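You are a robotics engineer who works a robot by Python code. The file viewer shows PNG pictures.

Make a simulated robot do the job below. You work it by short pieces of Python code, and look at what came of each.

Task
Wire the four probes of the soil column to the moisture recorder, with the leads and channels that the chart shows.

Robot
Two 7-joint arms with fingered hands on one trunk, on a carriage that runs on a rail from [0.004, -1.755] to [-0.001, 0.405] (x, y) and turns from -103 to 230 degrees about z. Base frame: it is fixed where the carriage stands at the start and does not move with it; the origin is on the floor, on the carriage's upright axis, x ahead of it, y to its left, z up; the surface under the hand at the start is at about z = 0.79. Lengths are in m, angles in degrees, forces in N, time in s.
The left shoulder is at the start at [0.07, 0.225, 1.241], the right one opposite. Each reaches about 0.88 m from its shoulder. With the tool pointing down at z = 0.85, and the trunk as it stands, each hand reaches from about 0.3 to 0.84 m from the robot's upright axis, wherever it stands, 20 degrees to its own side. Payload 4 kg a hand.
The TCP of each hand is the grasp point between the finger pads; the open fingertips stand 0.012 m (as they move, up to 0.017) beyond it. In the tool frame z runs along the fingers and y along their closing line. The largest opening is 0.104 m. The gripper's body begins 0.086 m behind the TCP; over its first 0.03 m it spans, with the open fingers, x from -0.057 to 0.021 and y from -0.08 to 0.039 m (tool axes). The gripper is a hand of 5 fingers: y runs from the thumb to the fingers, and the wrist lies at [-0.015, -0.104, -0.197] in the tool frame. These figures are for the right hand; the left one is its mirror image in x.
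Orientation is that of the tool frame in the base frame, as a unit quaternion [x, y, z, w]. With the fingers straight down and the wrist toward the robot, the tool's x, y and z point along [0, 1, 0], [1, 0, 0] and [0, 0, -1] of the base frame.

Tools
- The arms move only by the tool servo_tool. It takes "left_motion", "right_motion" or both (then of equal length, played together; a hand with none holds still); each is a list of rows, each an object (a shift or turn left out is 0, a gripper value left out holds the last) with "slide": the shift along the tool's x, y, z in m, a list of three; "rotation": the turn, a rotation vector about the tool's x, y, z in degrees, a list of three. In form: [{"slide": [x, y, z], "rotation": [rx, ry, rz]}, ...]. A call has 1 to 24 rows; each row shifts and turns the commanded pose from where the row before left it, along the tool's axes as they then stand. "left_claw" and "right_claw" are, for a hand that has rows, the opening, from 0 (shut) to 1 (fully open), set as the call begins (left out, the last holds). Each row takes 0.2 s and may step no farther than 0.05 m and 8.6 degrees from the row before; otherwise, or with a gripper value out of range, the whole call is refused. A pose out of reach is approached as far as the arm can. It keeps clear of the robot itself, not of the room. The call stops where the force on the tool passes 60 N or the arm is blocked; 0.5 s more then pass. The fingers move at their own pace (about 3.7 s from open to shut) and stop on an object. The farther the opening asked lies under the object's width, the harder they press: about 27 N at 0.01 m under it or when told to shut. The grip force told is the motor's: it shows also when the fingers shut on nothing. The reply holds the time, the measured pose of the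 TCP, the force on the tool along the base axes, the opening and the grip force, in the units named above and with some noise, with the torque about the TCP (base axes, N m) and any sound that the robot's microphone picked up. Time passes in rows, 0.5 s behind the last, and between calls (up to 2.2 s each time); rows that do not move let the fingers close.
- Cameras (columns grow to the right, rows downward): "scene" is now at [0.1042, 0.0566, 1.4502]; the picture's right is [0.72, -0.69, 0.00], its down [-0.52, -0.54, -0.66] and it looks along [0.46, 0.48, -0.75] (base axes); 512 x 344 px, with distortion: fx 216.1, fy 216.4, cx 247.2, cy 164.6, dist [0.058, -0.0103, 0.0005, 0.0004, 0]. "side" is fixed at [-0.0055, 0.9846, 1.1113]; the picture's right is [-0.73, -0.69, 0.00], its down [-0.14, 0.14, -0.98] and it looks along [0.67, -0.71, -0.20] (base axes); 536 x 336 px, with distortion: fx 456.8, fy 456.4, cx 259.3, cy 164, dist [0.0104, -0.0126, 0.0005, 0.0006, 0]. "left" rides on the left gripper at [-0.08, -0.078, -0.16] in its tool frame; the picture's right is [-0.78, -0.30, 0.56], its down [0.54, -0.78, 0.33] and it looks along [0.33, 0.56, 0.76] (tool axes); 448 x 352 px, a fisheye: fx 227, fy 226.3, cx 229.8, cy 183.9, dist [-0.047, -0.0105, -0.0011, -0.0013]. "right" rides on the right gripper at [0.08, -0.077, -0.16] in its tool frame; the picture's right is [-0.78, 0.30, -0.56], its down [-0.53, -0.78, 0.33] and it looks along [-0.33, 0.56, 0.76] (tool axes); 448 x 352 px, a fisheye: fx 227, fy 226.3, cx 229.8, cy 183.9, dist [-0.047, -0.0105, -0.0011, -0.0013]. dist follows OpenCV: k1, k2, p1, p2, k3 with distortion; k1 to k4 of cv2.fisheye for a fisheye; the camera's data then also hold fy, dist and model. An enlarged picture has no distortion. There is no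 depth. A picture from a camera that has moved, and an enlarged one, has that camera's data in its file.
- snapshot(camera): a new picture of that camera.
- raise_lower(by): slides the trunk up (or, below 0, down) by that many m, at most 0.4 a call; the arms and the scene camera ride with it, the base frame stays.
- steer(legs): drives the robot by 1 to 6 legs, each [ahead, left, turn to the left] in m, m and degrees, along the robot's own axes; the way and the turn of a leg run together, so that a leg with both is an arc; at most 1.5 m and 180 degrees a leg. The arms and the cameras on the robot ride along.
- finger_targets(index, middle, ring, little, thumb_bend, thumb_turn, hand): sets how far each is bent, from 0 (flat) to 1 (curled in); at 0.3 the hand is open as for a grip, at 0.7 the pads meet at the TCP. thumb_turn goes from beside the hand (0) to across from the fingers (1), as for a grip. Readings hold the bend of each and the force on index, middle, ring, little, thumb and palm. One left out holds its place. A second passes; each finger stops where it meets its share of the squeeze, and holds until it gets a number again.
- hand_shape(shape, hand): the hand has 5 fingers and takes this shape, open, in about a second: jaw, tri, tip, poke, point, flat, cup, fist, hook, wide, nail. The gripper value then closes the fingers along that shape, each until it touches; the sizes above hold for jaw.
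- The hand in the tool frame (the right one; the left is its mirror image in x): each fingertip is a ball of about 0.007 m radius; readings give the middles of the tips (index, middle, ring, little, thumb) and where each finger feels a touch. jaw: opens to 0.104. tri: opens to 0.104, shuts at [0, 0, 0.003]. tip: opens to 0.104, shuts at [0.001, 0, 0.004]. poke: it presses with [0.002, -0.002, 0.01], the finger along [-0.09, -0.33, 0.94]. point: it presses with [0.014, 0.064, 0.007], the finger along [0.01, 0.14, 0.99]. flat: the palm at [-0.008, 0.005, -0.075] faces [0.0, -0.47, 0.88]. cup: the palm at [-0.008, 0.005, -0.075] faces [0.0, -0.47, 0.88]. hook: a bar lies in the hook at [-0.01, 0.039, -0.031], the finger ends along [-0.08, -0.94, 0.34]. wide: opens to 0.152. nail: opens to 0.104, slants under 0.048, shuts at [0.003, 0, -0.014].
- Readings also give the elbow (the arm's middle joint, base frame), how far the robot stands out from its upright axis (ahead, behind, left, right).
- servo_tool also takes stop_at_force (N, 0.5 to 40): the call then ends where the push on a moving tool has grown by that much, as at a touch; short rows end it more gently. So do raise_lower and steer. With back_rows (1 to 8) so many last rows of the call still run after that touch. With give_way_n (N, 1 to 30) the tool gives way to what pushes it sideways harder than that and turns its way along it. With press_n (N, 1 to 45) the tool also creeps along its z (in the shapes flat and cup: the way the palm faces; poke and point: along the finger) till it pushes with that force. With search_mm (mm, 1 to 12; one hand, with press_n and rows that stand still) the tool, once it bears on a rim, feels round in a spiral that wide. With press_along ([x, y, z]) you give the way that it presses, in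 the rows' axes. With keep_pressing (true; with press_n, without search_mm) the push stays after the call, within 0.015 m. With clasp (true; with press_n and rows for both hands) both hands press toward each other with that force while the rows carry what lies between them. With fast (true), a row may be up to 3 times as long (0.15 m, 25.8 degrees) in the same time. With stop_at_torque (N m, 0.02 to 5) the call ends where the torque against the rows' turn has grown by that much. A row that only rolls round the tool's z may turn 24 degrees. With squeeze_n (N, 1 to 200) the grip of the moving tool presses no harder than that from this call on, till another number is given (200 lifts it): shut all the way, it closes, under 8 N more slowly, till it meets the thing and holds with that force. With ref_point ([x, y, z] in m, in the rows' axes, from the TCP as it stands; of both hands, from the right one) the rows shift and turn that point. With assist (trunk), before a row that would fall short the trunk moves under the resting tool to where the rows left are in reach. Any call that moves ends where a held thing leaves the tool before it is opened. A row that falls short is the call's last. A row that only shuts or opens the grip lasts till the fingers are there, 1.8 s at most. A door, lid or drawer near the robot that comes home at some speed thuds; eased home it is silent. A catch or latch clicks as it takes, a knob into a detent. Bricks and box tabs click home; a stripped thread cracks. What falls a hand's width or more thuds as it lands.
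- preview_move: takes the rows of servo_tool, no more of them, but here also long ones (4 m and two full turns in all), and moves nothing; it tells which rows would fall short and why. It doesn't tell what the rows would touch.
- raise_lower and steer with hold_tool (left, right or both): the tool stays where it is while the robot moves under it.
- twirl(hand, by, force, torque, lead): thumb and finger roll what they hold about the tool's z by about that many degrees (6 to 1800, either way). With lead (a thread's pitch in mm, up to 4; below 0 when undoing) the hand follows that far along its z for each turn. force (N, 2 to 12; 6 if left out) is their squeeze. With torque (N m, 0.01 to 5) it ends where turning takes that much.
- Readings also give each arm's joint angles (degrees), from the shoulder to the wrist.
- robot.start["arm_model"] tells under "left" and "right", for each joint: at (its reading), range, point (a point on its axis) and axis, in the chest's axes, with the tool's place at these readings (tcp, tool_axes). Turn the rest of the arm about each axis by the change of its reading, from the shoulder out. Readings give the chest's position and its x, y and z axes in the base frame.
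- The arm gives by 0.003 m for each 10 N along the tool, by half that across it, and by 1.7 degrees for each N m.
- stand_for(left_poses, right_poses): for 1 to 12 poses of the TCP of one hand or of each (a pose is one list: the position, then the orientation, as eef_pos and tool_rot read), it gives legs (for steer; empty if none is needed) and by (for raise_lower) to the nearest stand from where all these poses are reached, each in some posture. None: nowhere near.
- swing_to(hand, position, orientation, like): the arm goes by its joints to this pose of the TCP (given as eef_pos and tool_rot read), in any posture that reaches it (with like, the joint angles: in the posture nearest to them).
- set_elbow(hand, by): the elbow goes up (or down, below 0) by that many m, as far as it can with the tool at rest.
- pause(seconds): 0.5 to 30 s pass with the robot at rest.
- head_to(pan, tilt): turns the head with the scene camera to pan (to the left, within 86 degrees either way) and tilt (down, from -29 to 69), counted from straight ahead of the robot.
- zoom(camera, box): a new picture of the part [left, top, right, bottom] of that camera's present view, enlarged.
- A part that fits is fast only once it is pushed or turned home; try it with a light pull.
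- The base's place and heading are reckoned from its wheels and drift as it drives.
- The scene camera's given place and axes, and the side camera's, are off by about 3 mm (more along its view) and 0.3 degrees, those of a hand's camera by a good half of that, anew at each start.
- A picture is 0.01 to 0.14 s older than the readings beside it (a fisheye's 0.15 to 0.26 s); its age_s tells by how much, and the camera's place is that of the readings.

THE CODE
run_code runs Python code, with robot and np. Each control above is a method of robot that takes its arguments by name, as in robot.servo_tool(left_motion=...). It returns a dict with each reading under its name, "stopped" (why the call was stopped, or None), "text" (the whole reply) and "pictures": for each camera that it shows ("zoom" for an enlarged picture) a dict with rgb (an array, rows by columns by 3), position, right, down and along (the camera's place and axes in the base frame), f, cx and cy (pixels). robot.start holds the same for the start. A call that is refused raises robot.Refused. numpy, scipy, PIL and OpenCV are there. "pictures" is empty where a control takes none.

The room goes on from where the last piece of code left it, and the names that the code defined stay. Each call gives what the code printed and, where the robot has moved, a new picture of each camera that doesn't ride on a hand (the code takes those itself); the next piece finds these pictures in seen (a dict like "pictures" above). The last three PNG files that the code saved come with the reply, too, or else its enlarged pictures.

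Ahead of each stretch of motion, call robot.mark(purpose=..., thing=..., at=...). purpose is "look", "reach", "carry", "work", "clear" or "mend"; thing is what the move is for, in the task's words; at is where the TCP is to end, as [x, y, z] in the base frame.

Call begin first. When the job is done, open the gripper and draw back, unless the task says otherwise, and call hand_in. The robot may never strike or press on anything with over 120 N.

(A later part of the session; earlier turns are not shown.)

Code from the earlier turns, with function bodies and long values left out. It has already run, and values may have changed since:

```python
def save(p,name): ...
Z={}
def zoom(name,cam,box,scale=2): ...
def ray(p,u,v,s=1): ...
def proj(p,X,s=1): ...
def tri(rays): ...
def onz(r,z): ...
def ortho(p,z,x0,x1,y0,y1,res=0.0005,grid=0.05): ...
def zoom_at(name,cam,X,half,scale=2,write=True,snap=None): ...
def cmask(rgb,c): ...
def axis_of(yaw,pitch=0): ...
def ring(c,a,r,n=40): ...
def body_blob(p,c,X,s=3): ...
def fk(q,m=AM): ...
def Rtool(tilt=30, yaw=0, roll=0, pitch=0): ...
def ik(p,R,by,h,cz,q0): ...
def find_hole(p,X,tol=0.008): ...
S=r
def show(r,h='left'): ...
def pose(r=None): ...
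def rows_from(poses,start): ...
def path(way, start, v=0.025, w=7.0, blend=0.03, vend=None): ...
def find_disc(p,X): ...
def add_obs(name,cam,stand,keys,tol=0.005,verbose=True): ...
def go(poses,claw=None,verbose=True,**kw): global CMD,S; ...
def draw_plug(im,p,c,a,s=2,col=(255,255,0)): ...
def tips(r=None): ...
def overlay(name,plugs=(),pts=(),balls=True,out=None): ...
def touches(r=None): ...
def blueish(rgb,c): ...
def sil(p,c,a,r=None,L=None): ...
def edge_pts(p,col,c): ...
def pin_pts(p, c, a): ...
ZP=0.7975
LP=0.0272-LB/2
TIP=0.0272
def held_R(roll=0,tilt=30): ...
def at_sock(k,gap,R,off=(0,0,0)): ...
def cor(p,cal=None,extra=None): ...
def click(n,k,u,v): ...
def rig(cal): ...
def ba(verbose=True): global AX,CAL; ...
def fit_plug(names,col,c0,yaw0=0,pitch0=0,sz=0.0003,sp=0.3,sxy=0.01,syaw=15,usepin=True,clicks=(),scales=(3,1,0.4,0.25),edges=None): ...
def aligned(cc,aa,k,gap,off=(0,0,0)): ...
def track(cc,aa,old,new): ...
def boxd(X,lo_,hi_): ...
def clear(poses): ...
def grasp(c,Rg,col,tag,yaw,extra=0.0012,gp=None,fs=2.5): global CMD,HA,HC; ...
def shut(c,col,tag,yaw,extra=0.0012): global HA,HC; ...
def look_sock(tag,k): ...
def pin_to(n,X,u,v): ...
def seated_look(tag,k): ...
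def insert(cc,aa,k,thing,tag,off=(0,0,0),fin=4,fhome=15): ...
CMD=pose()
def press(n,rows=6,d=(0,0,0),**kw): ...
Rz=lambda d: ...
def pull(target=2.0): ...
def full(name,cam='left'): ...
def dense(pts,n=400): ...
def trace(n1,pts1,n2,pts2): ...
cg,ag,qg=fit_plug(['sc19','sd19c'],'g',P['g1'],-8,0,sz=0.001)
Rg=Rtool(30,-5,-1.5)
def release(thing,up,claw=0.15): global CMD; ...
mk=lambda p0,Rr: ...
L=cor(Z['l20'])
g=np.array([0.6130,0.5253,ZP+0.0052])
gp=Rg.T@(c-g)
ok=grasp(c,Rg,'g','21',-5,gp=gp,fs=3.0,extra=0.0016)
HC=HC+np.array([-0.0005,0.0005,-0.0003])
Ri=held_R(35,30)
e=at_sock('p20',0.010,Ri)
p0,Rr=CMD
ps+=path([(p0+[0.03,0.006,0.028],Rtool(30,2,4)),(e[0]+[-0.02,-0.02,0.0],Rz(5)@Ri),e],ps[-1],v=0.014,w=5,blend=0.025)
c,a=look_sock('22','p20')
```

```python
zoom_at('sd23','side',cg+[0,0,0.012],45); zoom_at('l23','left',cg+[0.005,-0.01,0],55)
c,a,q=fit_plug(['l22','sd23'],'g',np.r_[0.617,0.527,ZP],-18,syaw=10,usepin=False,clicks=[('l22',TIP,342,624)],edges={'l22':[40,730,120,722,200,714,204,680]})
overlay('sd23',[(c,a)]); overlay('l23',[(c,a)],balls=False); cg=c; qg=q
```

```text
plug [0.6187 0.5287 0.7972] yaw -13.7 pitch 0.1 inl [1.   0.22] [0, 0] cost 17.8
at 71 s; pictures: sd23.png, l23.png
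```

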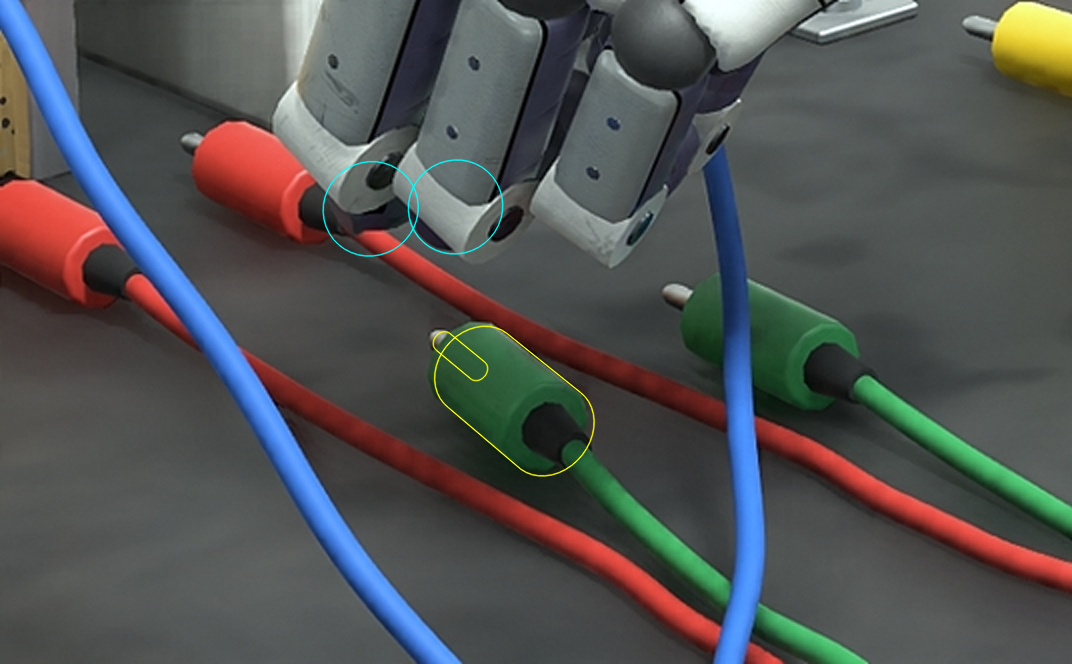

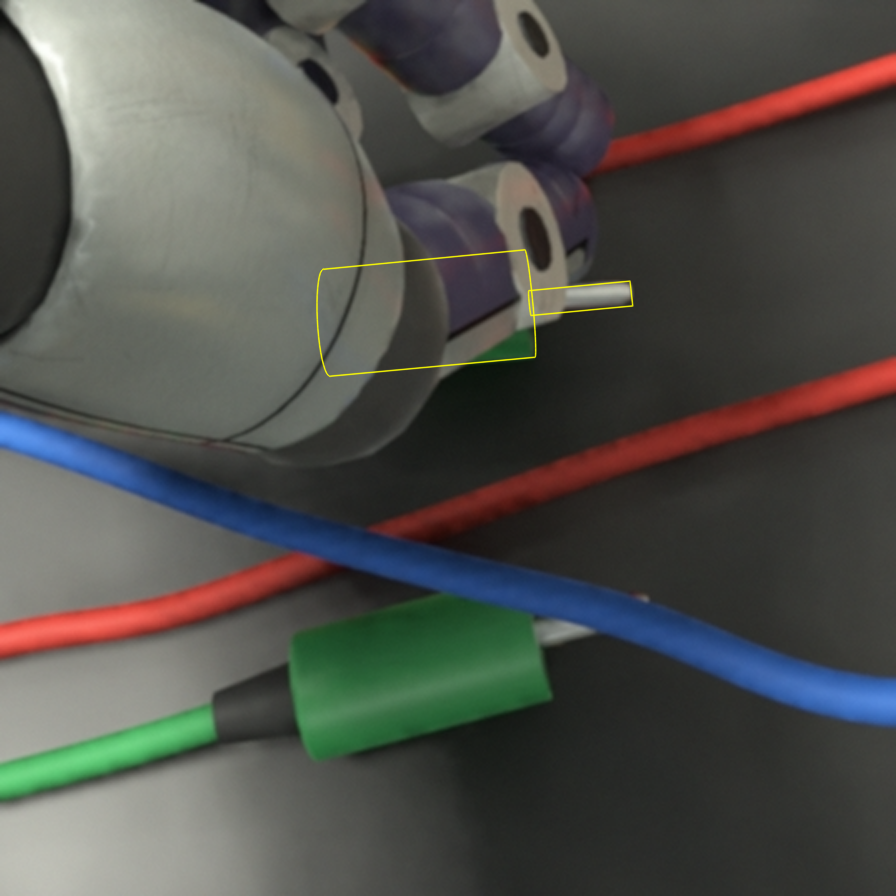

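```python
CMD=pose()
Rg=Rtool(15,-9,-1); GP=np.array([0.0008,-0.001,0.005]); g=np.r_[cg[:2],ZP]-Rg@GP
robot.mark(purpose='mend',thing='green lead plug',at=g.tolist())
pre=g+[0.002,-0.0015,0.0165]
ps=path([(pre+[0.002,0,0.005],Rg),(pre,Rg)],CMD,v=0.012,w=5,blend=0.01); assert clear(ps)>0.008
go(ps,claw=0.145,squeeze_n=9)
zoom_at('l24','left',cg+[0,0,0.006],46); overlay('l24',[(cg,axis_of(qg[3]))])
zoom_at('sd24','side',cg+[0,0,0.01],40); overlay('sd24',[(cg,axis_of(qg[3]))]); print(tips())
```

```text
[(('knuck', 'p15'), 0.114), (('cam', 'p5'), 0.116), (('cam', 'col'), 0.118), (('knuck', 'p10'), 0.128)]
t 73.1 stopped None pos [0.6199, 0.5288, 0.8209] F [0.8, 0.0, -0.9] T [0.01, 0.0, 0.0] w 0.0166 gf 0.0 ff [0.1, 0.0, 0.1, 0.1, 0.0, 0.0]
 bend [0.62, 0.93, 0.95, 0.96, 0.63, 1.0] tips [[-0.0012, 0.0162, 0.0033], [0.0093, -0.0043, -0.0469], [0.0249, -0.0067, -0.0551], [0.037, -0.0085, -0.0614], [-0.0002, -0.0167, 0.0032]]
 q [-3.3, 17.5, 26.3, 105.8, -18.6, -95.6, 89.8] elbow [0.2384, 0.4999, 0.9154] chest [-0.001, 0.2506, 1.2414]
  left joints allow a turn about the tool's z of [110.0, -170.0]
 err mm [-0.4  0.5  1.9] deg [-0.13 -0.06 -0.06]
[[0.6244 0.5444 0.8177]
 [0.6183 0.5121 0.8182]]
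at 73 s; pictures: scene, side, l24.png, sd24.png
```

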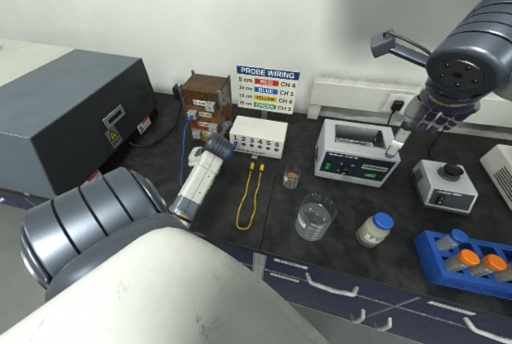

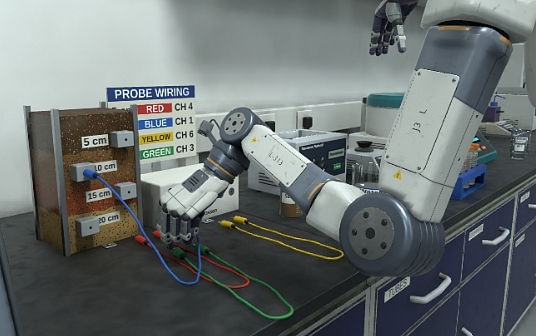

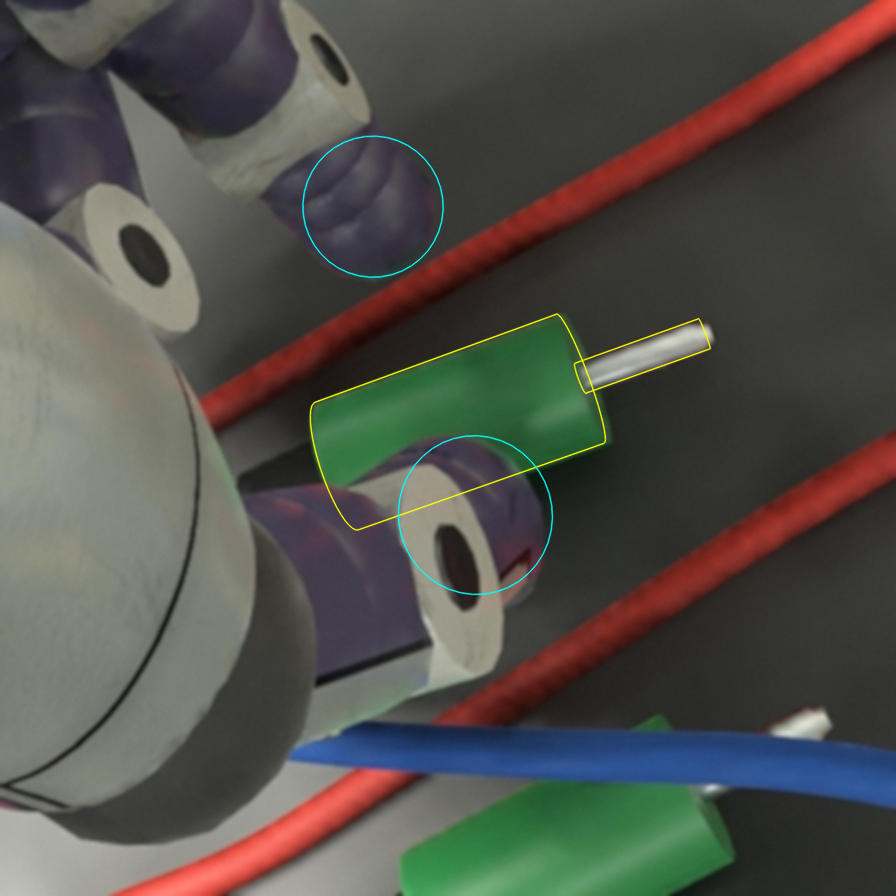

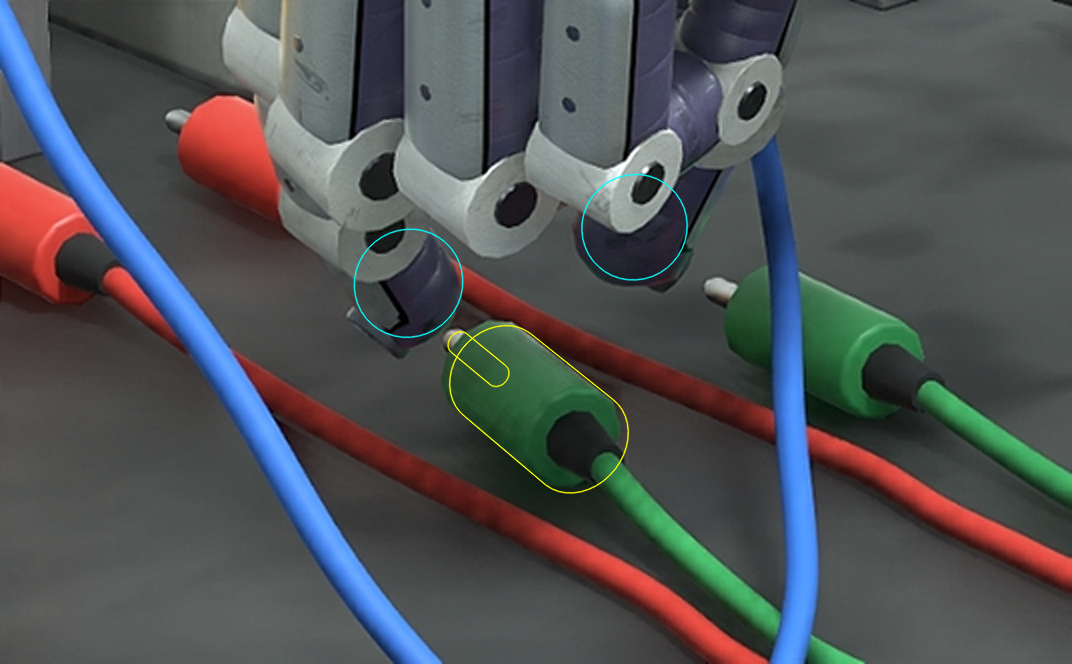

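```python
CMD=pose(); p0=CMD[0]; g=np.array([0.6185,0.5248,0.8018])
ps=[(np.array(x),Rg) for x in [(0.6193,0.5288,0.8165),(0.6188,0.5285,0.8125),(0.6185,0.528,0.809),(0.6185,0.5265,0.807),(0.6185,0.5248,0.8055)]]+[(g+[0,0,0.0025-0.0012*i],Rg) for i in range(0,6)]
go(ps,claw=0.122,stop_at_force=3); print(tips(),touches() if 'left_touch' in S else None)
zoom_at('l25','left',cg+[0,0,0.002],42); overlay('l25',[])
zoom_at('sd25','side',cg+[0,0,0.004],30); overlay('sd25',[])
```

```text
t 74.8 stopped stopped in row 6 (left hand): the force on the tool changed by as much as was asked; the commanded pose now lies on the row's line, as far along as the tool got pos [0.6183, 0.5253, 0.8081] F [0.7, 0.0, 1.9] T [-0.01, 0.01, -0.02] w 0.0133 gf 4.6 ff [2.2, 0.1, 0.0, 0.0, 0.8, 0.1]
 bend [0.7, 0.98, 0.99, 1.0, 0.66, 1.0] tips [[-0.0014, 0.0078, 0.0017], [0.01, -0.0036, -0.0547], [0.0256, -0.0058, -0.0618], [0.0355, -0.0066, -0.0673], [-0.0015, -0.0092, 0.0011]]
 q [-3.6, 16.5, 25.8, 104.5, -19.4, -93.7, 90.9] elbow [0.2329, 0.4961, 0.9176] chest [-0.0016, 0.25, 1.2403]
  left_touch [[0.0004, 0.0044, 0.006], None, None, None, [0.0009, -0.0044, 0.0054]]
  left joints allow a turn about the tool's z of [120.0, -170.0]
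  stopped in row 6 (left hand) the force on the tool changed by as much as was asked; the commanded pose now lies on the row's line, as far along as the tool got
 err mm [-0.2  0.5  9.8] deg [-0.04 -0.18  0.07]
[[0.6213 0.5327 0.8067]
 [0.6186 0.5159 0.8076]] [array([0.6201, 0.5294, 0.8021]), array([0.6181, 0.5208, 0.8027])]
at 75 s; pictures: scene, side, l25.png, sd25.png
```

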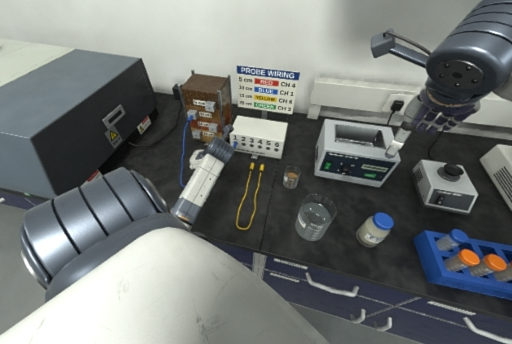

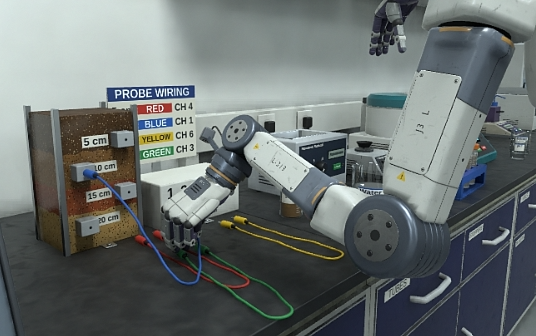

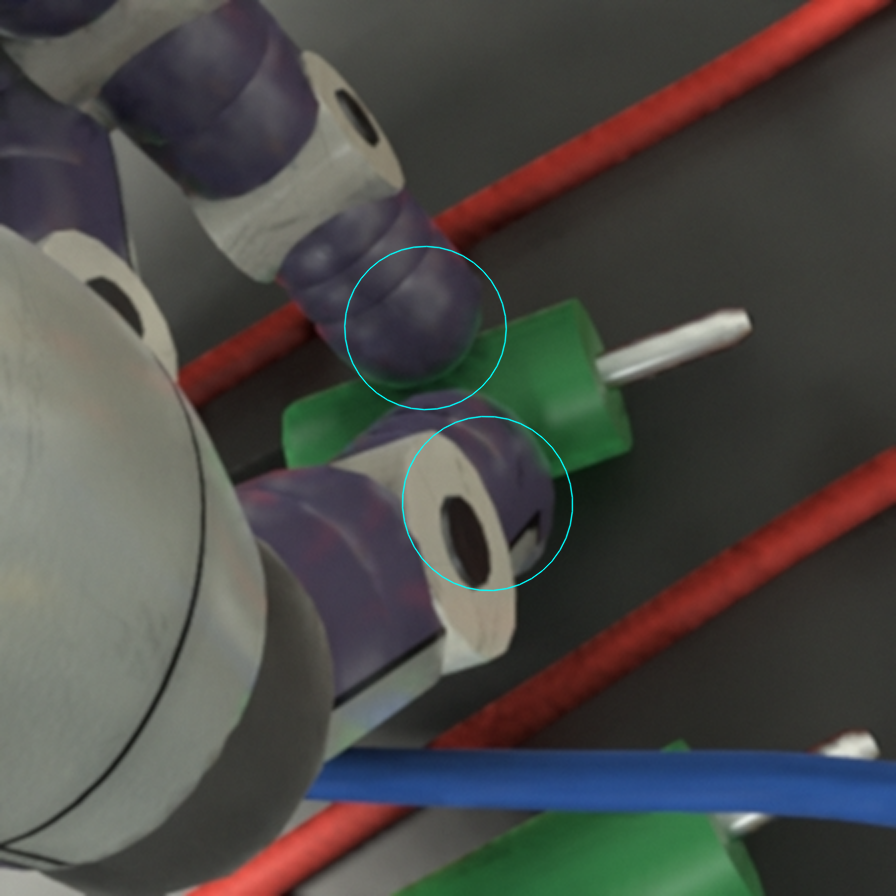

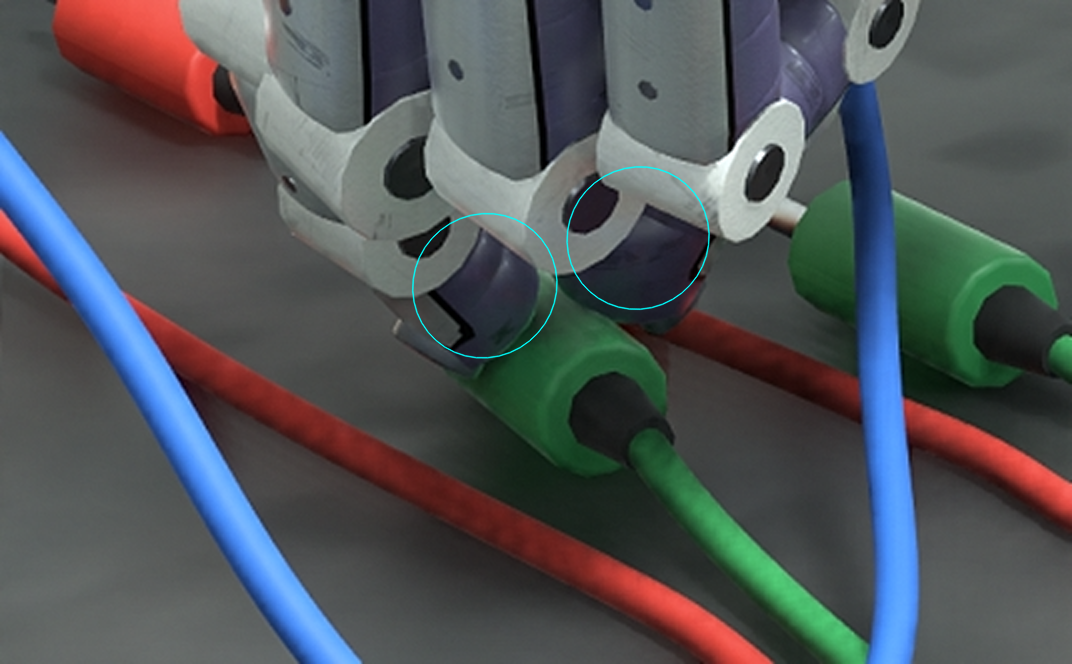

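```python
p0=CMD[0]
ps=[(p0,Rg),(p0,Rg)]+[(p0+[0,0,-0.0015*i],Rg) for i in range(1,8)]
go(ps,claw=0.158,stop_at_force=4); print(tips(),touches() if 'left_touch' in S else None)
zoom_at('l25','left',cg+[0,0,0.002],42); overlay('l25',[])
zoom_at('sd25','side',cg+[0,0,0.004],30); overlay('sd25',[])
```

```text
t 76.7 stopped stopped in row 7 (left hand): the force on the tool changed by as much as was asked; the commanded pose now lies on the row's line, as far along as the tool got pos [0.6175, 0.5246, 0.8064] F [0.2, 0.2, 1.6] T [0.01, 0.01, 0.0] w 0.0159 gf 0.0 ff [1.8, 0.0, 0.0, 0.0, 1.5, 0.0]
 bend [0.68, 0.98, 0.99, 1.0, 0.64, 1.0] tips [[-0.0006, 0.0105, 0.0028], [0.01, -0.0036, -0.0547], [0.0245, -0.0057, -0.0618], [0.0355, -0.0066, -0.0673], [0.0006, -0.0121, 0.0011]]
 q [-3.6, 16.2, 25.5, 104.2, -20.2, -93.5, 91.1] elbow [0.229, 0.4927, 0.9175] chest [-0.0018, 0.25, 1.2402]
  left_touch [[0.0003, 0.0057, 0.0062], None, None, None, [-0.0003, -0.0058, 0.0058]]
  left joints allow a turn about the tool's z of [120.0, -170.0]
  stopped in row 7 (left hand) the force on the tool changed by as much as was asked; the commanded pose now lies on the row's line, as far along as the tool got
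 err mm [-0.8 -0.7  8.8] deg [ 0.31 -0.09  0.11]
[[0.6204 0.5347 0.8037]
 [0.6153 0.5127 0.8053]] [array([0.6197, 0.53  , 0.8003]), array([0.6184, 0.5185, 0.8009])]
at 77 s; pictures: scene, side, l25.png, sd25.png
```

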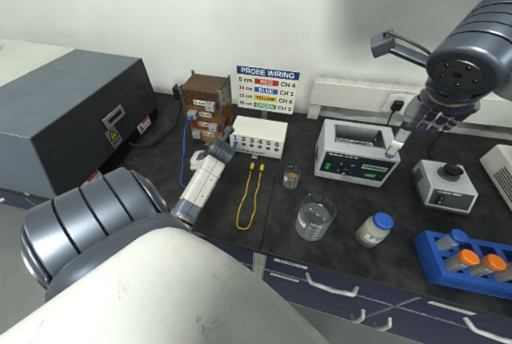

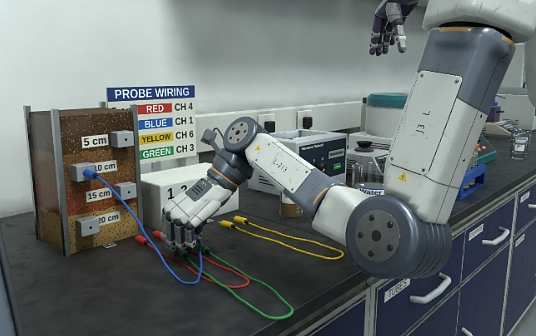

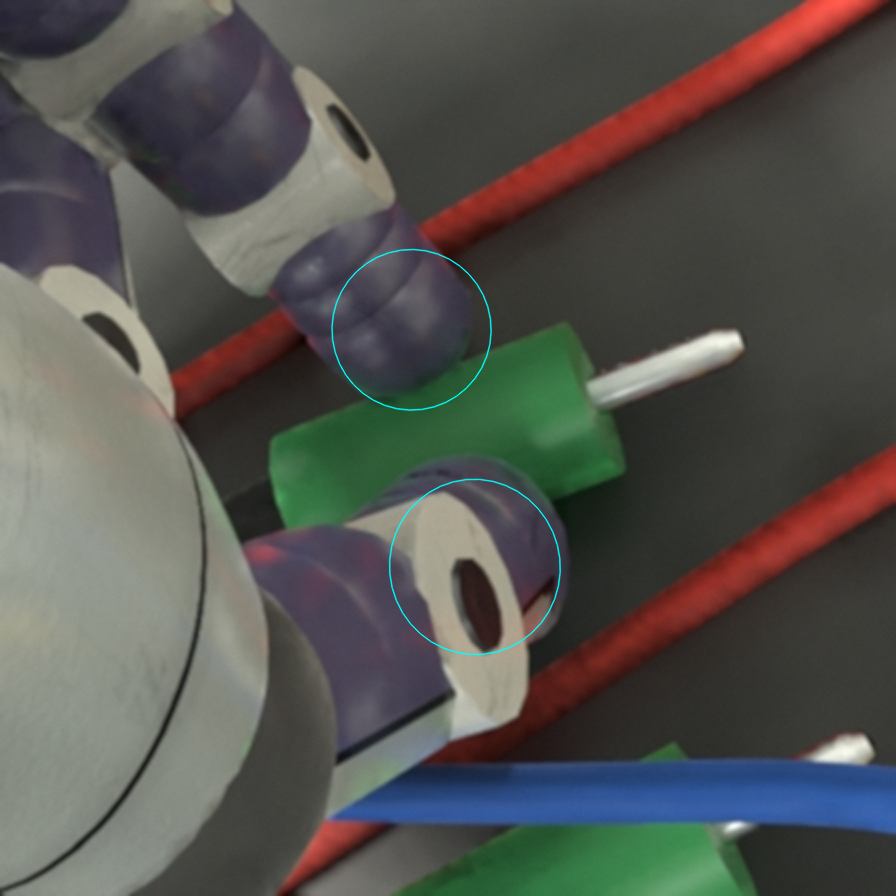

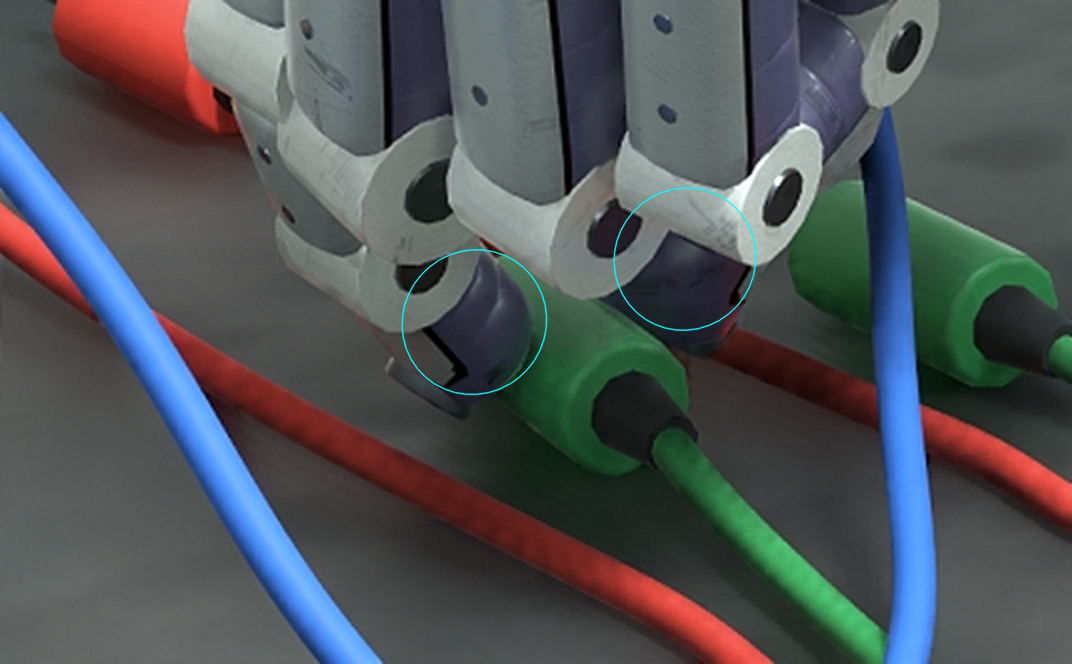

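```python
def spacing(): t=np.array(S['left_fingertips']); return t[0,1]-t[4,1]
p0=CMD[0]
go([(p0+[0,0,0.0005],Rg)]*2,claw=0.19); print('spacing',spacing(),tips())
if 0.0265<spacing()<0.0345:
    go([(p0+[0,0,-0.0015*i],Rg) for i in range(1,7)],stop_at_force=4); print(tips(),touches() if 'left_touch' in S else None)
zoom_at('l25','left',cg+[0,0,0.002],42); overlay('l25',[])
zoom_at('sd25','side',cg+[0,0,0.004],30); overlay('sd25',[])
```

```text
t 77.5 stopped None pos [0.6169, 0.5272, 0.8044] F [0.2, -0.4, 1.4] T [0.04, -0.01, 0.0] w 0.0185 gf 0.2 ff [0.6, 0.1, 0.1, 0.2, 1.1, 0.0]
 bend [0.69, 0.98, 0.99, 1.0, 0.64, 1.0] tips [[-0.0015, 0.011, 0.0024], [0.01, -0.0036, -0.0547], [0.0245, -0.0057, -0.0618], [0.0355, -0.0066, -0.0673], [0.0006, -0.0121, 0.0011]]
 q [-3.6, 16.3, 25.9, 104.2, -19.4, -93.8, 90.6] elbow [0.231, 0.4922, 0.9161] chest [-0.0013, 0.2501, 1.2403]
  left_touch [[0.0001, 0.0057, 0.0056], None, None, None, [0.0004, -0.0059, 0.0054]]
  left joints allow a turn about the tool's z of [120.0, -170.0]
 err mm [-0.6  2.6 -2.5] deg [-0.22  0.42  0.04]
spacing 0.0231 [[0.6206 0.5377 0.8022]
 [0.6147 0.5153 0.8035]]
at 78 s; pictures: scene, side, l25.png, sd25.png
```

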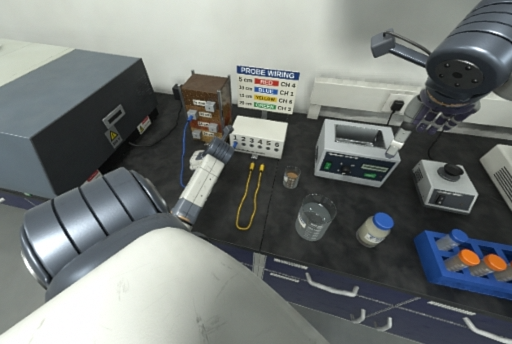

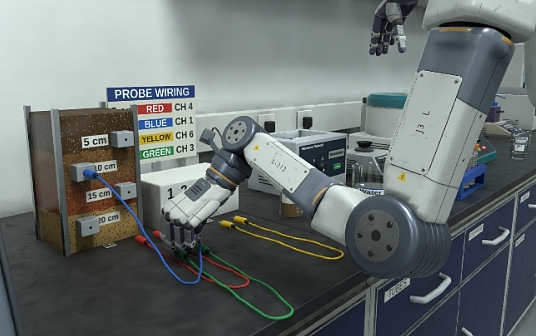

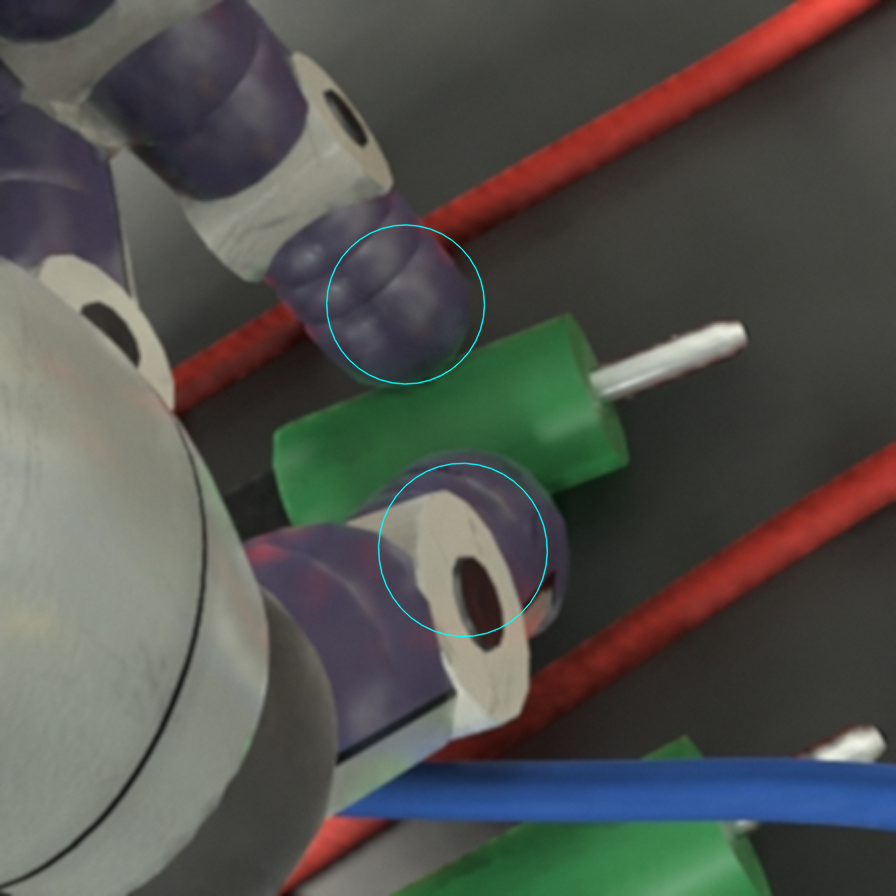

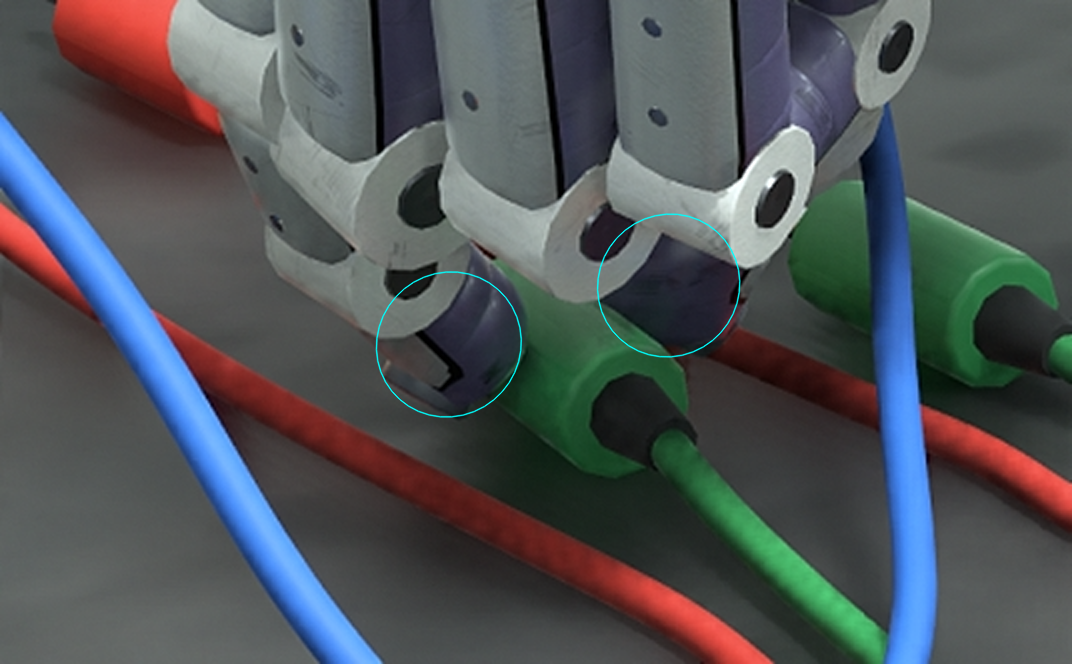

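```python
p0=CMD[0]
go([(p0+[0,0,0.003],Rg)]*2,claw=0.155); print('spacing',spacing(),tips())
zoom_at('l26','left',cg+[0,0,0.002],42); c,a,q=fit_plug('l26','g',np.r_[0.618,0.524,ZP],-13,syaw=5); overlay('l26',[(c,a)])
zoom_at('sd26','side',cg+[0,0,0.004],30); overlay('sd26',[(c,a)])
```

```text
t 78.3 stopped stopped in row 2 (left hand): the held thing left the tool; the commanded pose is now the measured one pos [0.6177, 0.5247, 0.8087] F [0.4, -0.4, 0.0] T [-0.04, 0.02, 0.01] w 0.0171 gf 0.1 ff [0.0, 0.0, 0.0, 0.0, 0.1, 0.0]
 bend [0.66, 0.94, 0.96, 0.97, 0.64, 1.0] tips [[-0.001, 0.013, 0.0029], [0.0093, -0.0046, -0.0487], [0.0251, -0.0068, -0.0563], [0.0357, -0.0088, -0.0631], [-0.0007, -0.0134, 0.0024]]
 q [-3.3, 16.3, 25.9, 104.6, -19.5, -94.3, 90.4] elbow [0.2351, 0.4929, 0.9167] chest [-0.0013, 0.2501, 1.2403]
  left joints allow a turn about the tool's z of [120.0, -170.0]
  stopped in row 2 (left hand) the held thing left the tool; the commanded pose is now the measured one
 err mm [ 0.2  0.1 -1.2] deg [-0.22  0.42  0.04]
spacing 0.0264 [[0.6214 0.5372 0.8059]
 [0.6169 0.5112 0.8069]]
plug [0.6172 0.5251 0.7975] yaw -11.6 pitch -0.0 inl [0.46] [8] cost 14.3
at 79 s; pictures: scene, side, l26.png, sd26.png
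```

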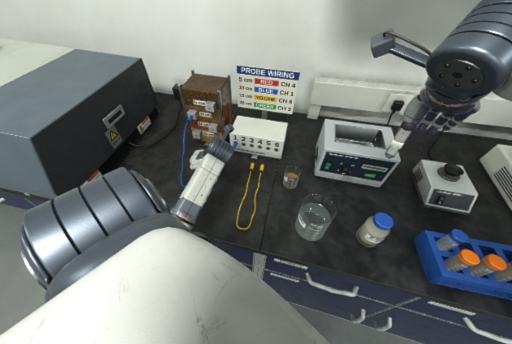

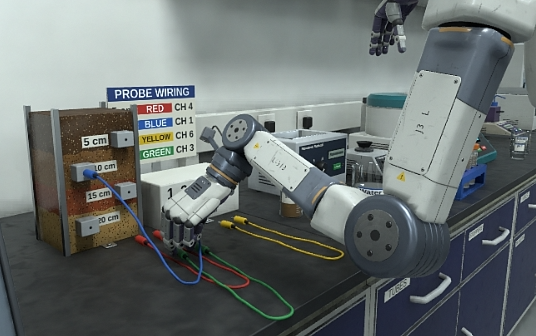

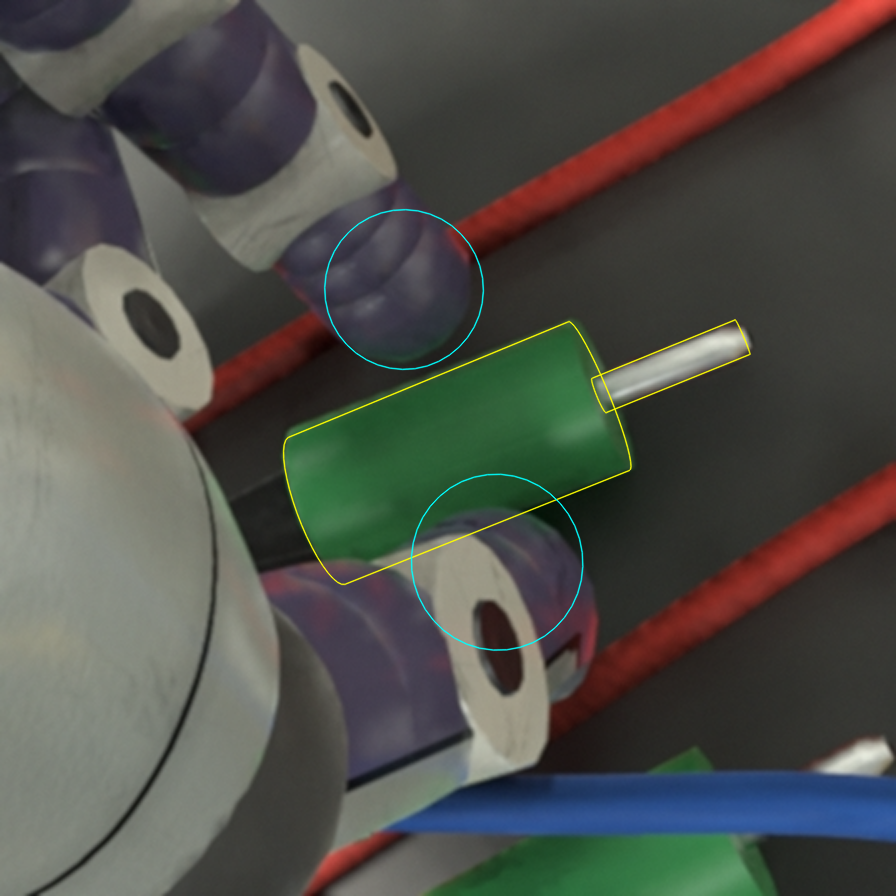

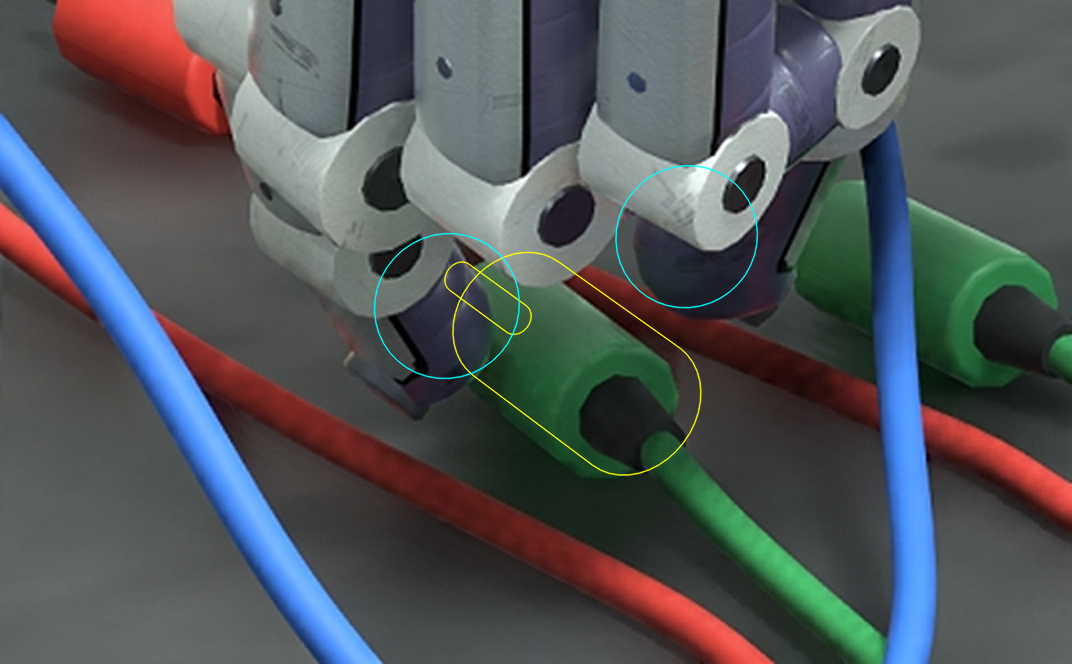

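```python
CMD=(pose()[0],Rg); p0=CMD[0]
go([(p0+[-0.0005,0.0015,-z*1e-3],Rg) for z in (0.5,2,3.5,5,6.2,7.4,8.6,9.8,11)],claw=0.158,stop_at_force=3.5); print(tips(),touches() if 'left_touch' in S else None)
zoom_at('sd27','side',cg+[0,0,0.004],30); overlay('sd27',[])
if pose()[0][2]<0.804 and spacing()>0.026:
    shut(c,'g','27',-9,extra=0.002)
    zoom_at('sd27b','side',cg+[0,0,0.004],30); overlay('sd27b',[])
```

```text
t 80.9 stopped stopped in row 8 (left hand): the force on the tool changed by as much as was asked; the commanded pose now lies on the row's line, as far along as the tool got pos [0.6166, 0.5251, 0.801] F [0.1, -1.1, 0.6] T [-0.01, 0.0, 0.0] w 0.0179 gf 0.0 ff [0.0, 0.0, 0.0, 0.0, 0.0, 0.0]
 bend [0.64, 0.93, 0.95, 0.96, 0.64, 1.0] tips [[-0.0013, 0.0139, 0.0027], [0.0091, -0.0042, -0.0473], [0.0252, -0.0074, -0.0551], [0.0378, -0.0081, -0.0615], [-0.0001, -0.0163, 0.0026]]
 q [-3.6, 16.0, 26.0, 103.9, -19.6, -93.3, 90.6] elbow [0.2297, 0.4915, 0.9177] chest [-0.0014, 0.2501, 1.2402]
  left joints allow a turn about the tool's z of [120.0, -170.0]
  stopped in row 8 (left hand) the force on the tool changed by as much as was asked; the commanded pose now lies on the row's line, as far along as the tool got
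 err mm [-0.6 -1.1  3.3] deg [-0.22  0.42  0.04]
[[0.6207 0.5385 0.7984]
 [0.6148 0.5088 0.7989]] None
t 82.3 stopped None pos [0.6171, 0.5275, 0.8019] F [-1.0, 0.5, 3.5] T [0.01, 0.01, 0.03] w 0.0061 gf 8.8 ff [11.4, 0.1, 0.0, 0.0, 9.8, 0.0]
 bend [0.65, 0.98, 0.99, 1.0, 0.68, 1.0] tips [[-0.0025, 0.0123, 0.0054], [0.0092, -0.0044, -0.054], [0.0248, -0.0073, -0.062], [0.0362, -0.0067, -0.0667], [-0.0002, -0.0111, 0.0029]]
 q [-3.7, 16.0, 26.1, 103.8, -19.6, -93.1, 90.7] elbow [0.2339, 0.491, 0.9149] chest [-0.0018, 0.2499, 1.2403]
  left_mean force [-0.23, 0.23, 3.24]
  left_touch [[0.0004, 0.0082, 0.0057], None, None, None, [0.0004, -0.0062, 0.0036]]
  right_mean force [0.0, -0.07, 0.13]
  left joints allow a turn about the tool's z of [190.0, -170.0]
 err mm [0.5 2.4 2.9] deg [ 0.08 -0.23  0.13]
[array([0.6194, 0.5353, 0.7961]), array([0.6167, 0.5212, 0.7984])]
plug [0.6175 0.5276 0.7975] yaw -12.2 pitch -0.0 inl [0.46] [8] cost 10.1
[0.0007 0.0002 0.0043] [-0.9646 -0.0597  0.2569]
at 82 s; pictures: scene, side, sd27.png, l27.png, sd27b.png
```

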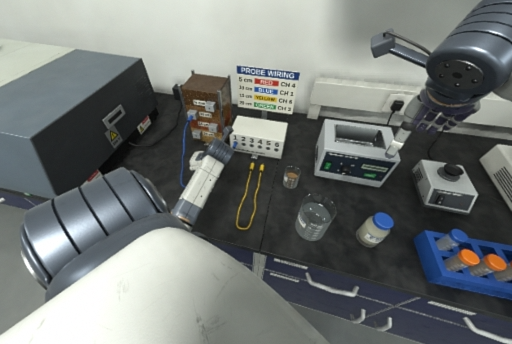

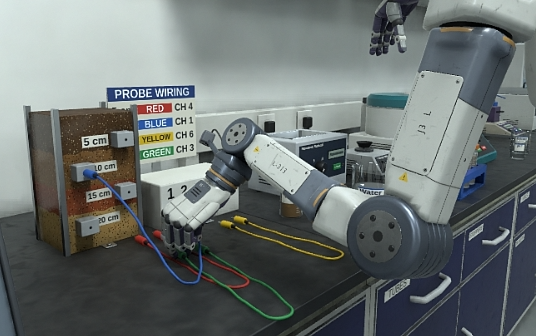

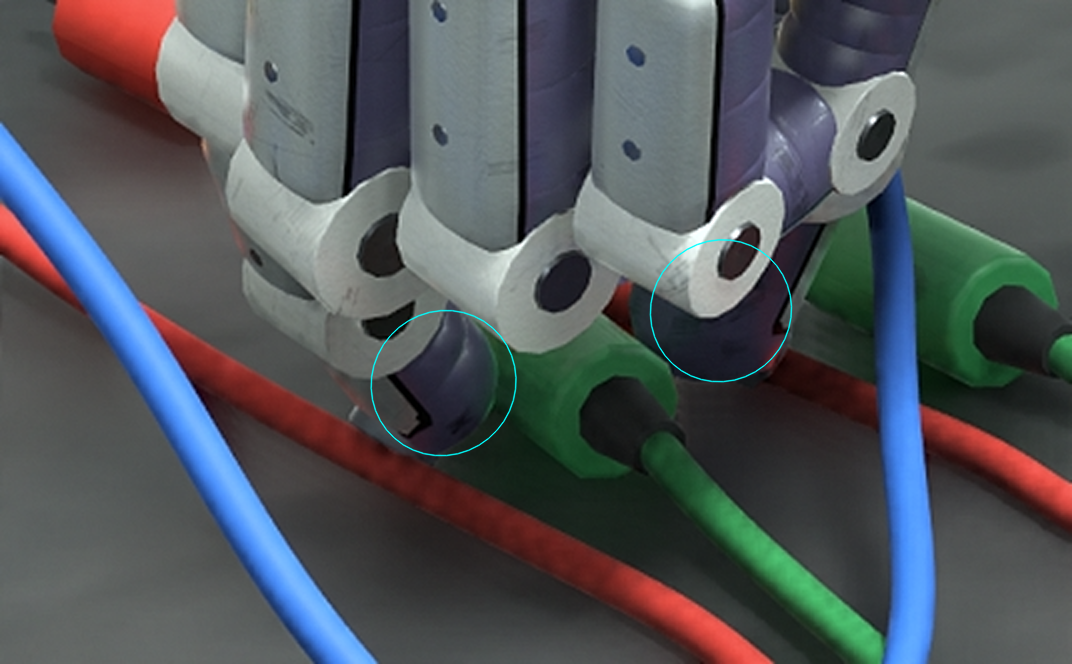

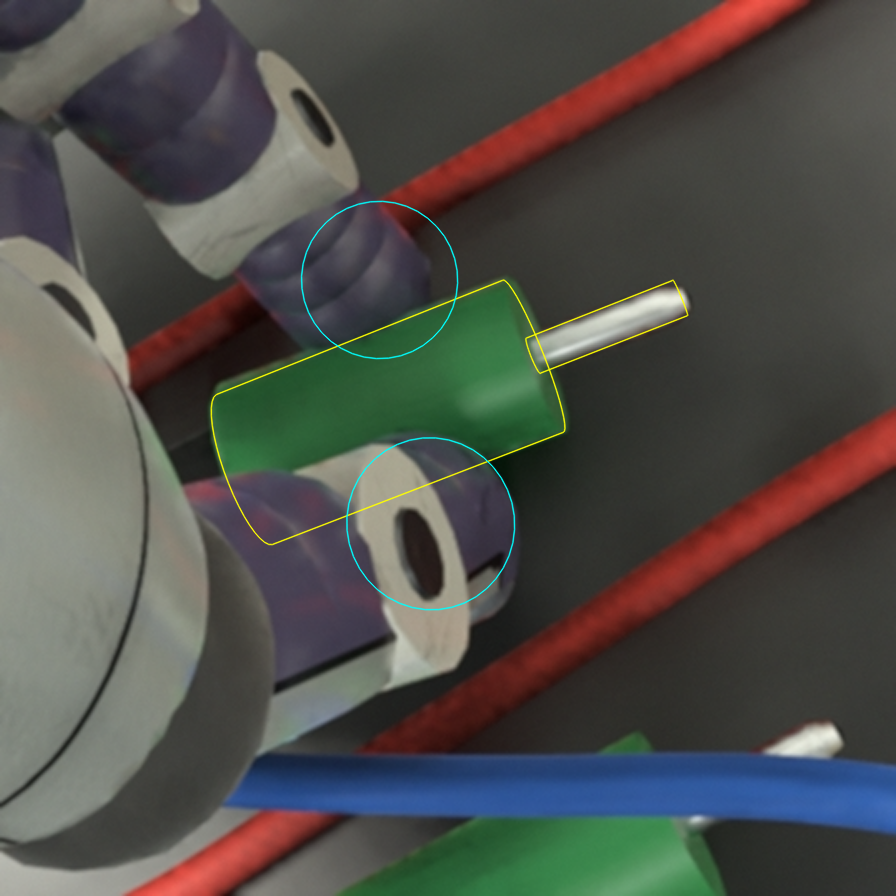

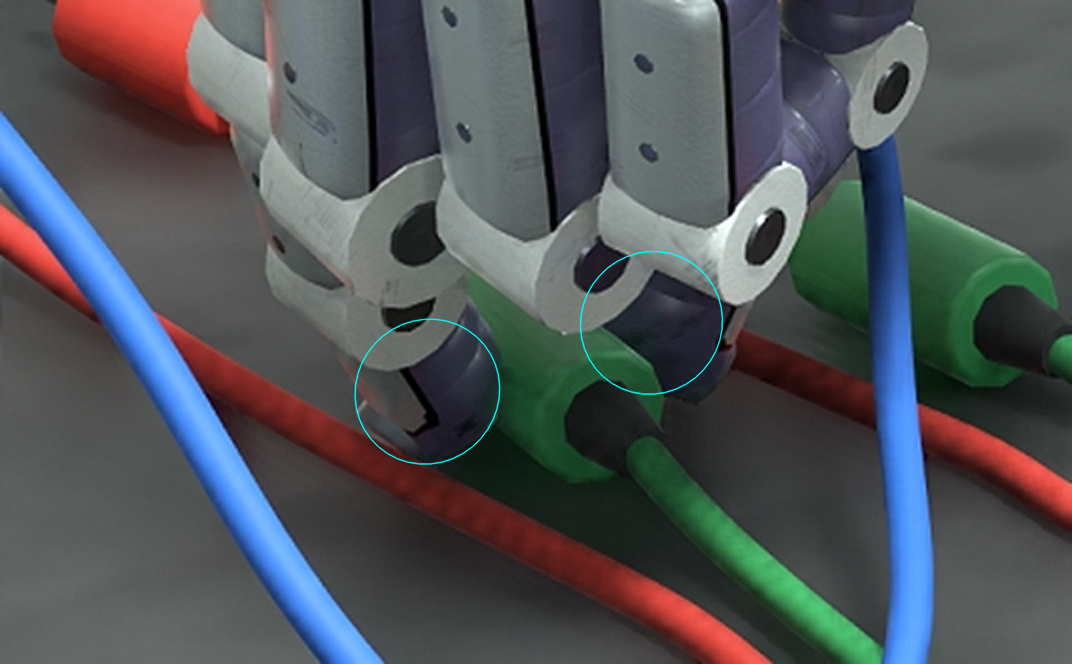

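```python
Ri=held_R(35,15); e=at_sock('p20',0.010,Ri)
robot.mark(purpose='carry',thing='green lead plug to the 20 cm probe',at=at_sock('p20',-LP,Ri)[0].tolist())
p0,Rr=CMD
ps=[(p0+[0,0,0.005],Rr),(p0+[0.001,0,0.013],Rr)]
ps+=path([(p0+[0.025,0.004,0.03],Rtool(15,-2,4)),(e[0]+[-0.02,-0.02,0.0],Rz(4)@Ri),e],ps[-1],v=0.014,w=5,blend=0.025)
assert clear(ps+[at_sock('p20',-LP-0.002,Rz(3)@Ri)])>0.004
print(robot.preview_move(left_motion=rows_from(ps,CMD))['text'])
go(ps,squeeze_n=12)
c,a=look_sock('28','p20')
```

```text
[(('knuck', 'p15'), 0.005), (('cuff', 'p15'), 0.008), (('wrist', 'rec'), 0.009), (('knuck', 'p10'), 0.009)]
every row is in reach
left fingertips at the last pose, as now bent (base frame): [[0.71, 0.639, 0.85], [0.686, 0.594, 0.884], [0.669, 0.588, 0.884], [0.657, 0.586, 0.886], [0.71, 0.619, 0.837]]
t 85.8 stopped None pos [0.7098, 0.6258, 0.8441] F [0.5, 0.3, -0.8] T [-0.03, 0.01, 0.02] w 0.0066 gf 5.4 ff [6.1, 0.0, 0.0, 0.0, 6.1, 0.1]
 bend [0.65, 1.0, 1.0, 1.0, 0.67, 1.0] tips [[-0.0015, 0.0117, 0.0051], [0.0078, -0.0025, -0.058], [0.0249, -0.0045, -0.0662], [0.0373, -0.0043, -0.0698], [-0.0002, -0.0118, 0.0032]]
 q [12.8, 28.3, 10.8, 70.3, -49.4, -93.7, 106.1] elbow [0.3399, 0.4949, 0.9569] chest [-0.0013, 0.2501, 1.2399]
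  left_touch [[-0.0002, 0.0071, 0.0054], None, None, None, [0.0001, -0.0064, 0.0032]]
  left joints allow a turn about the tool's z of [190.0, -90.0]
 err mm [2.  0.2 0. ] deg [-0.03 -0.17  0.04]
at 86 s; pictures: scene, side, l28.png, sd28.png
```

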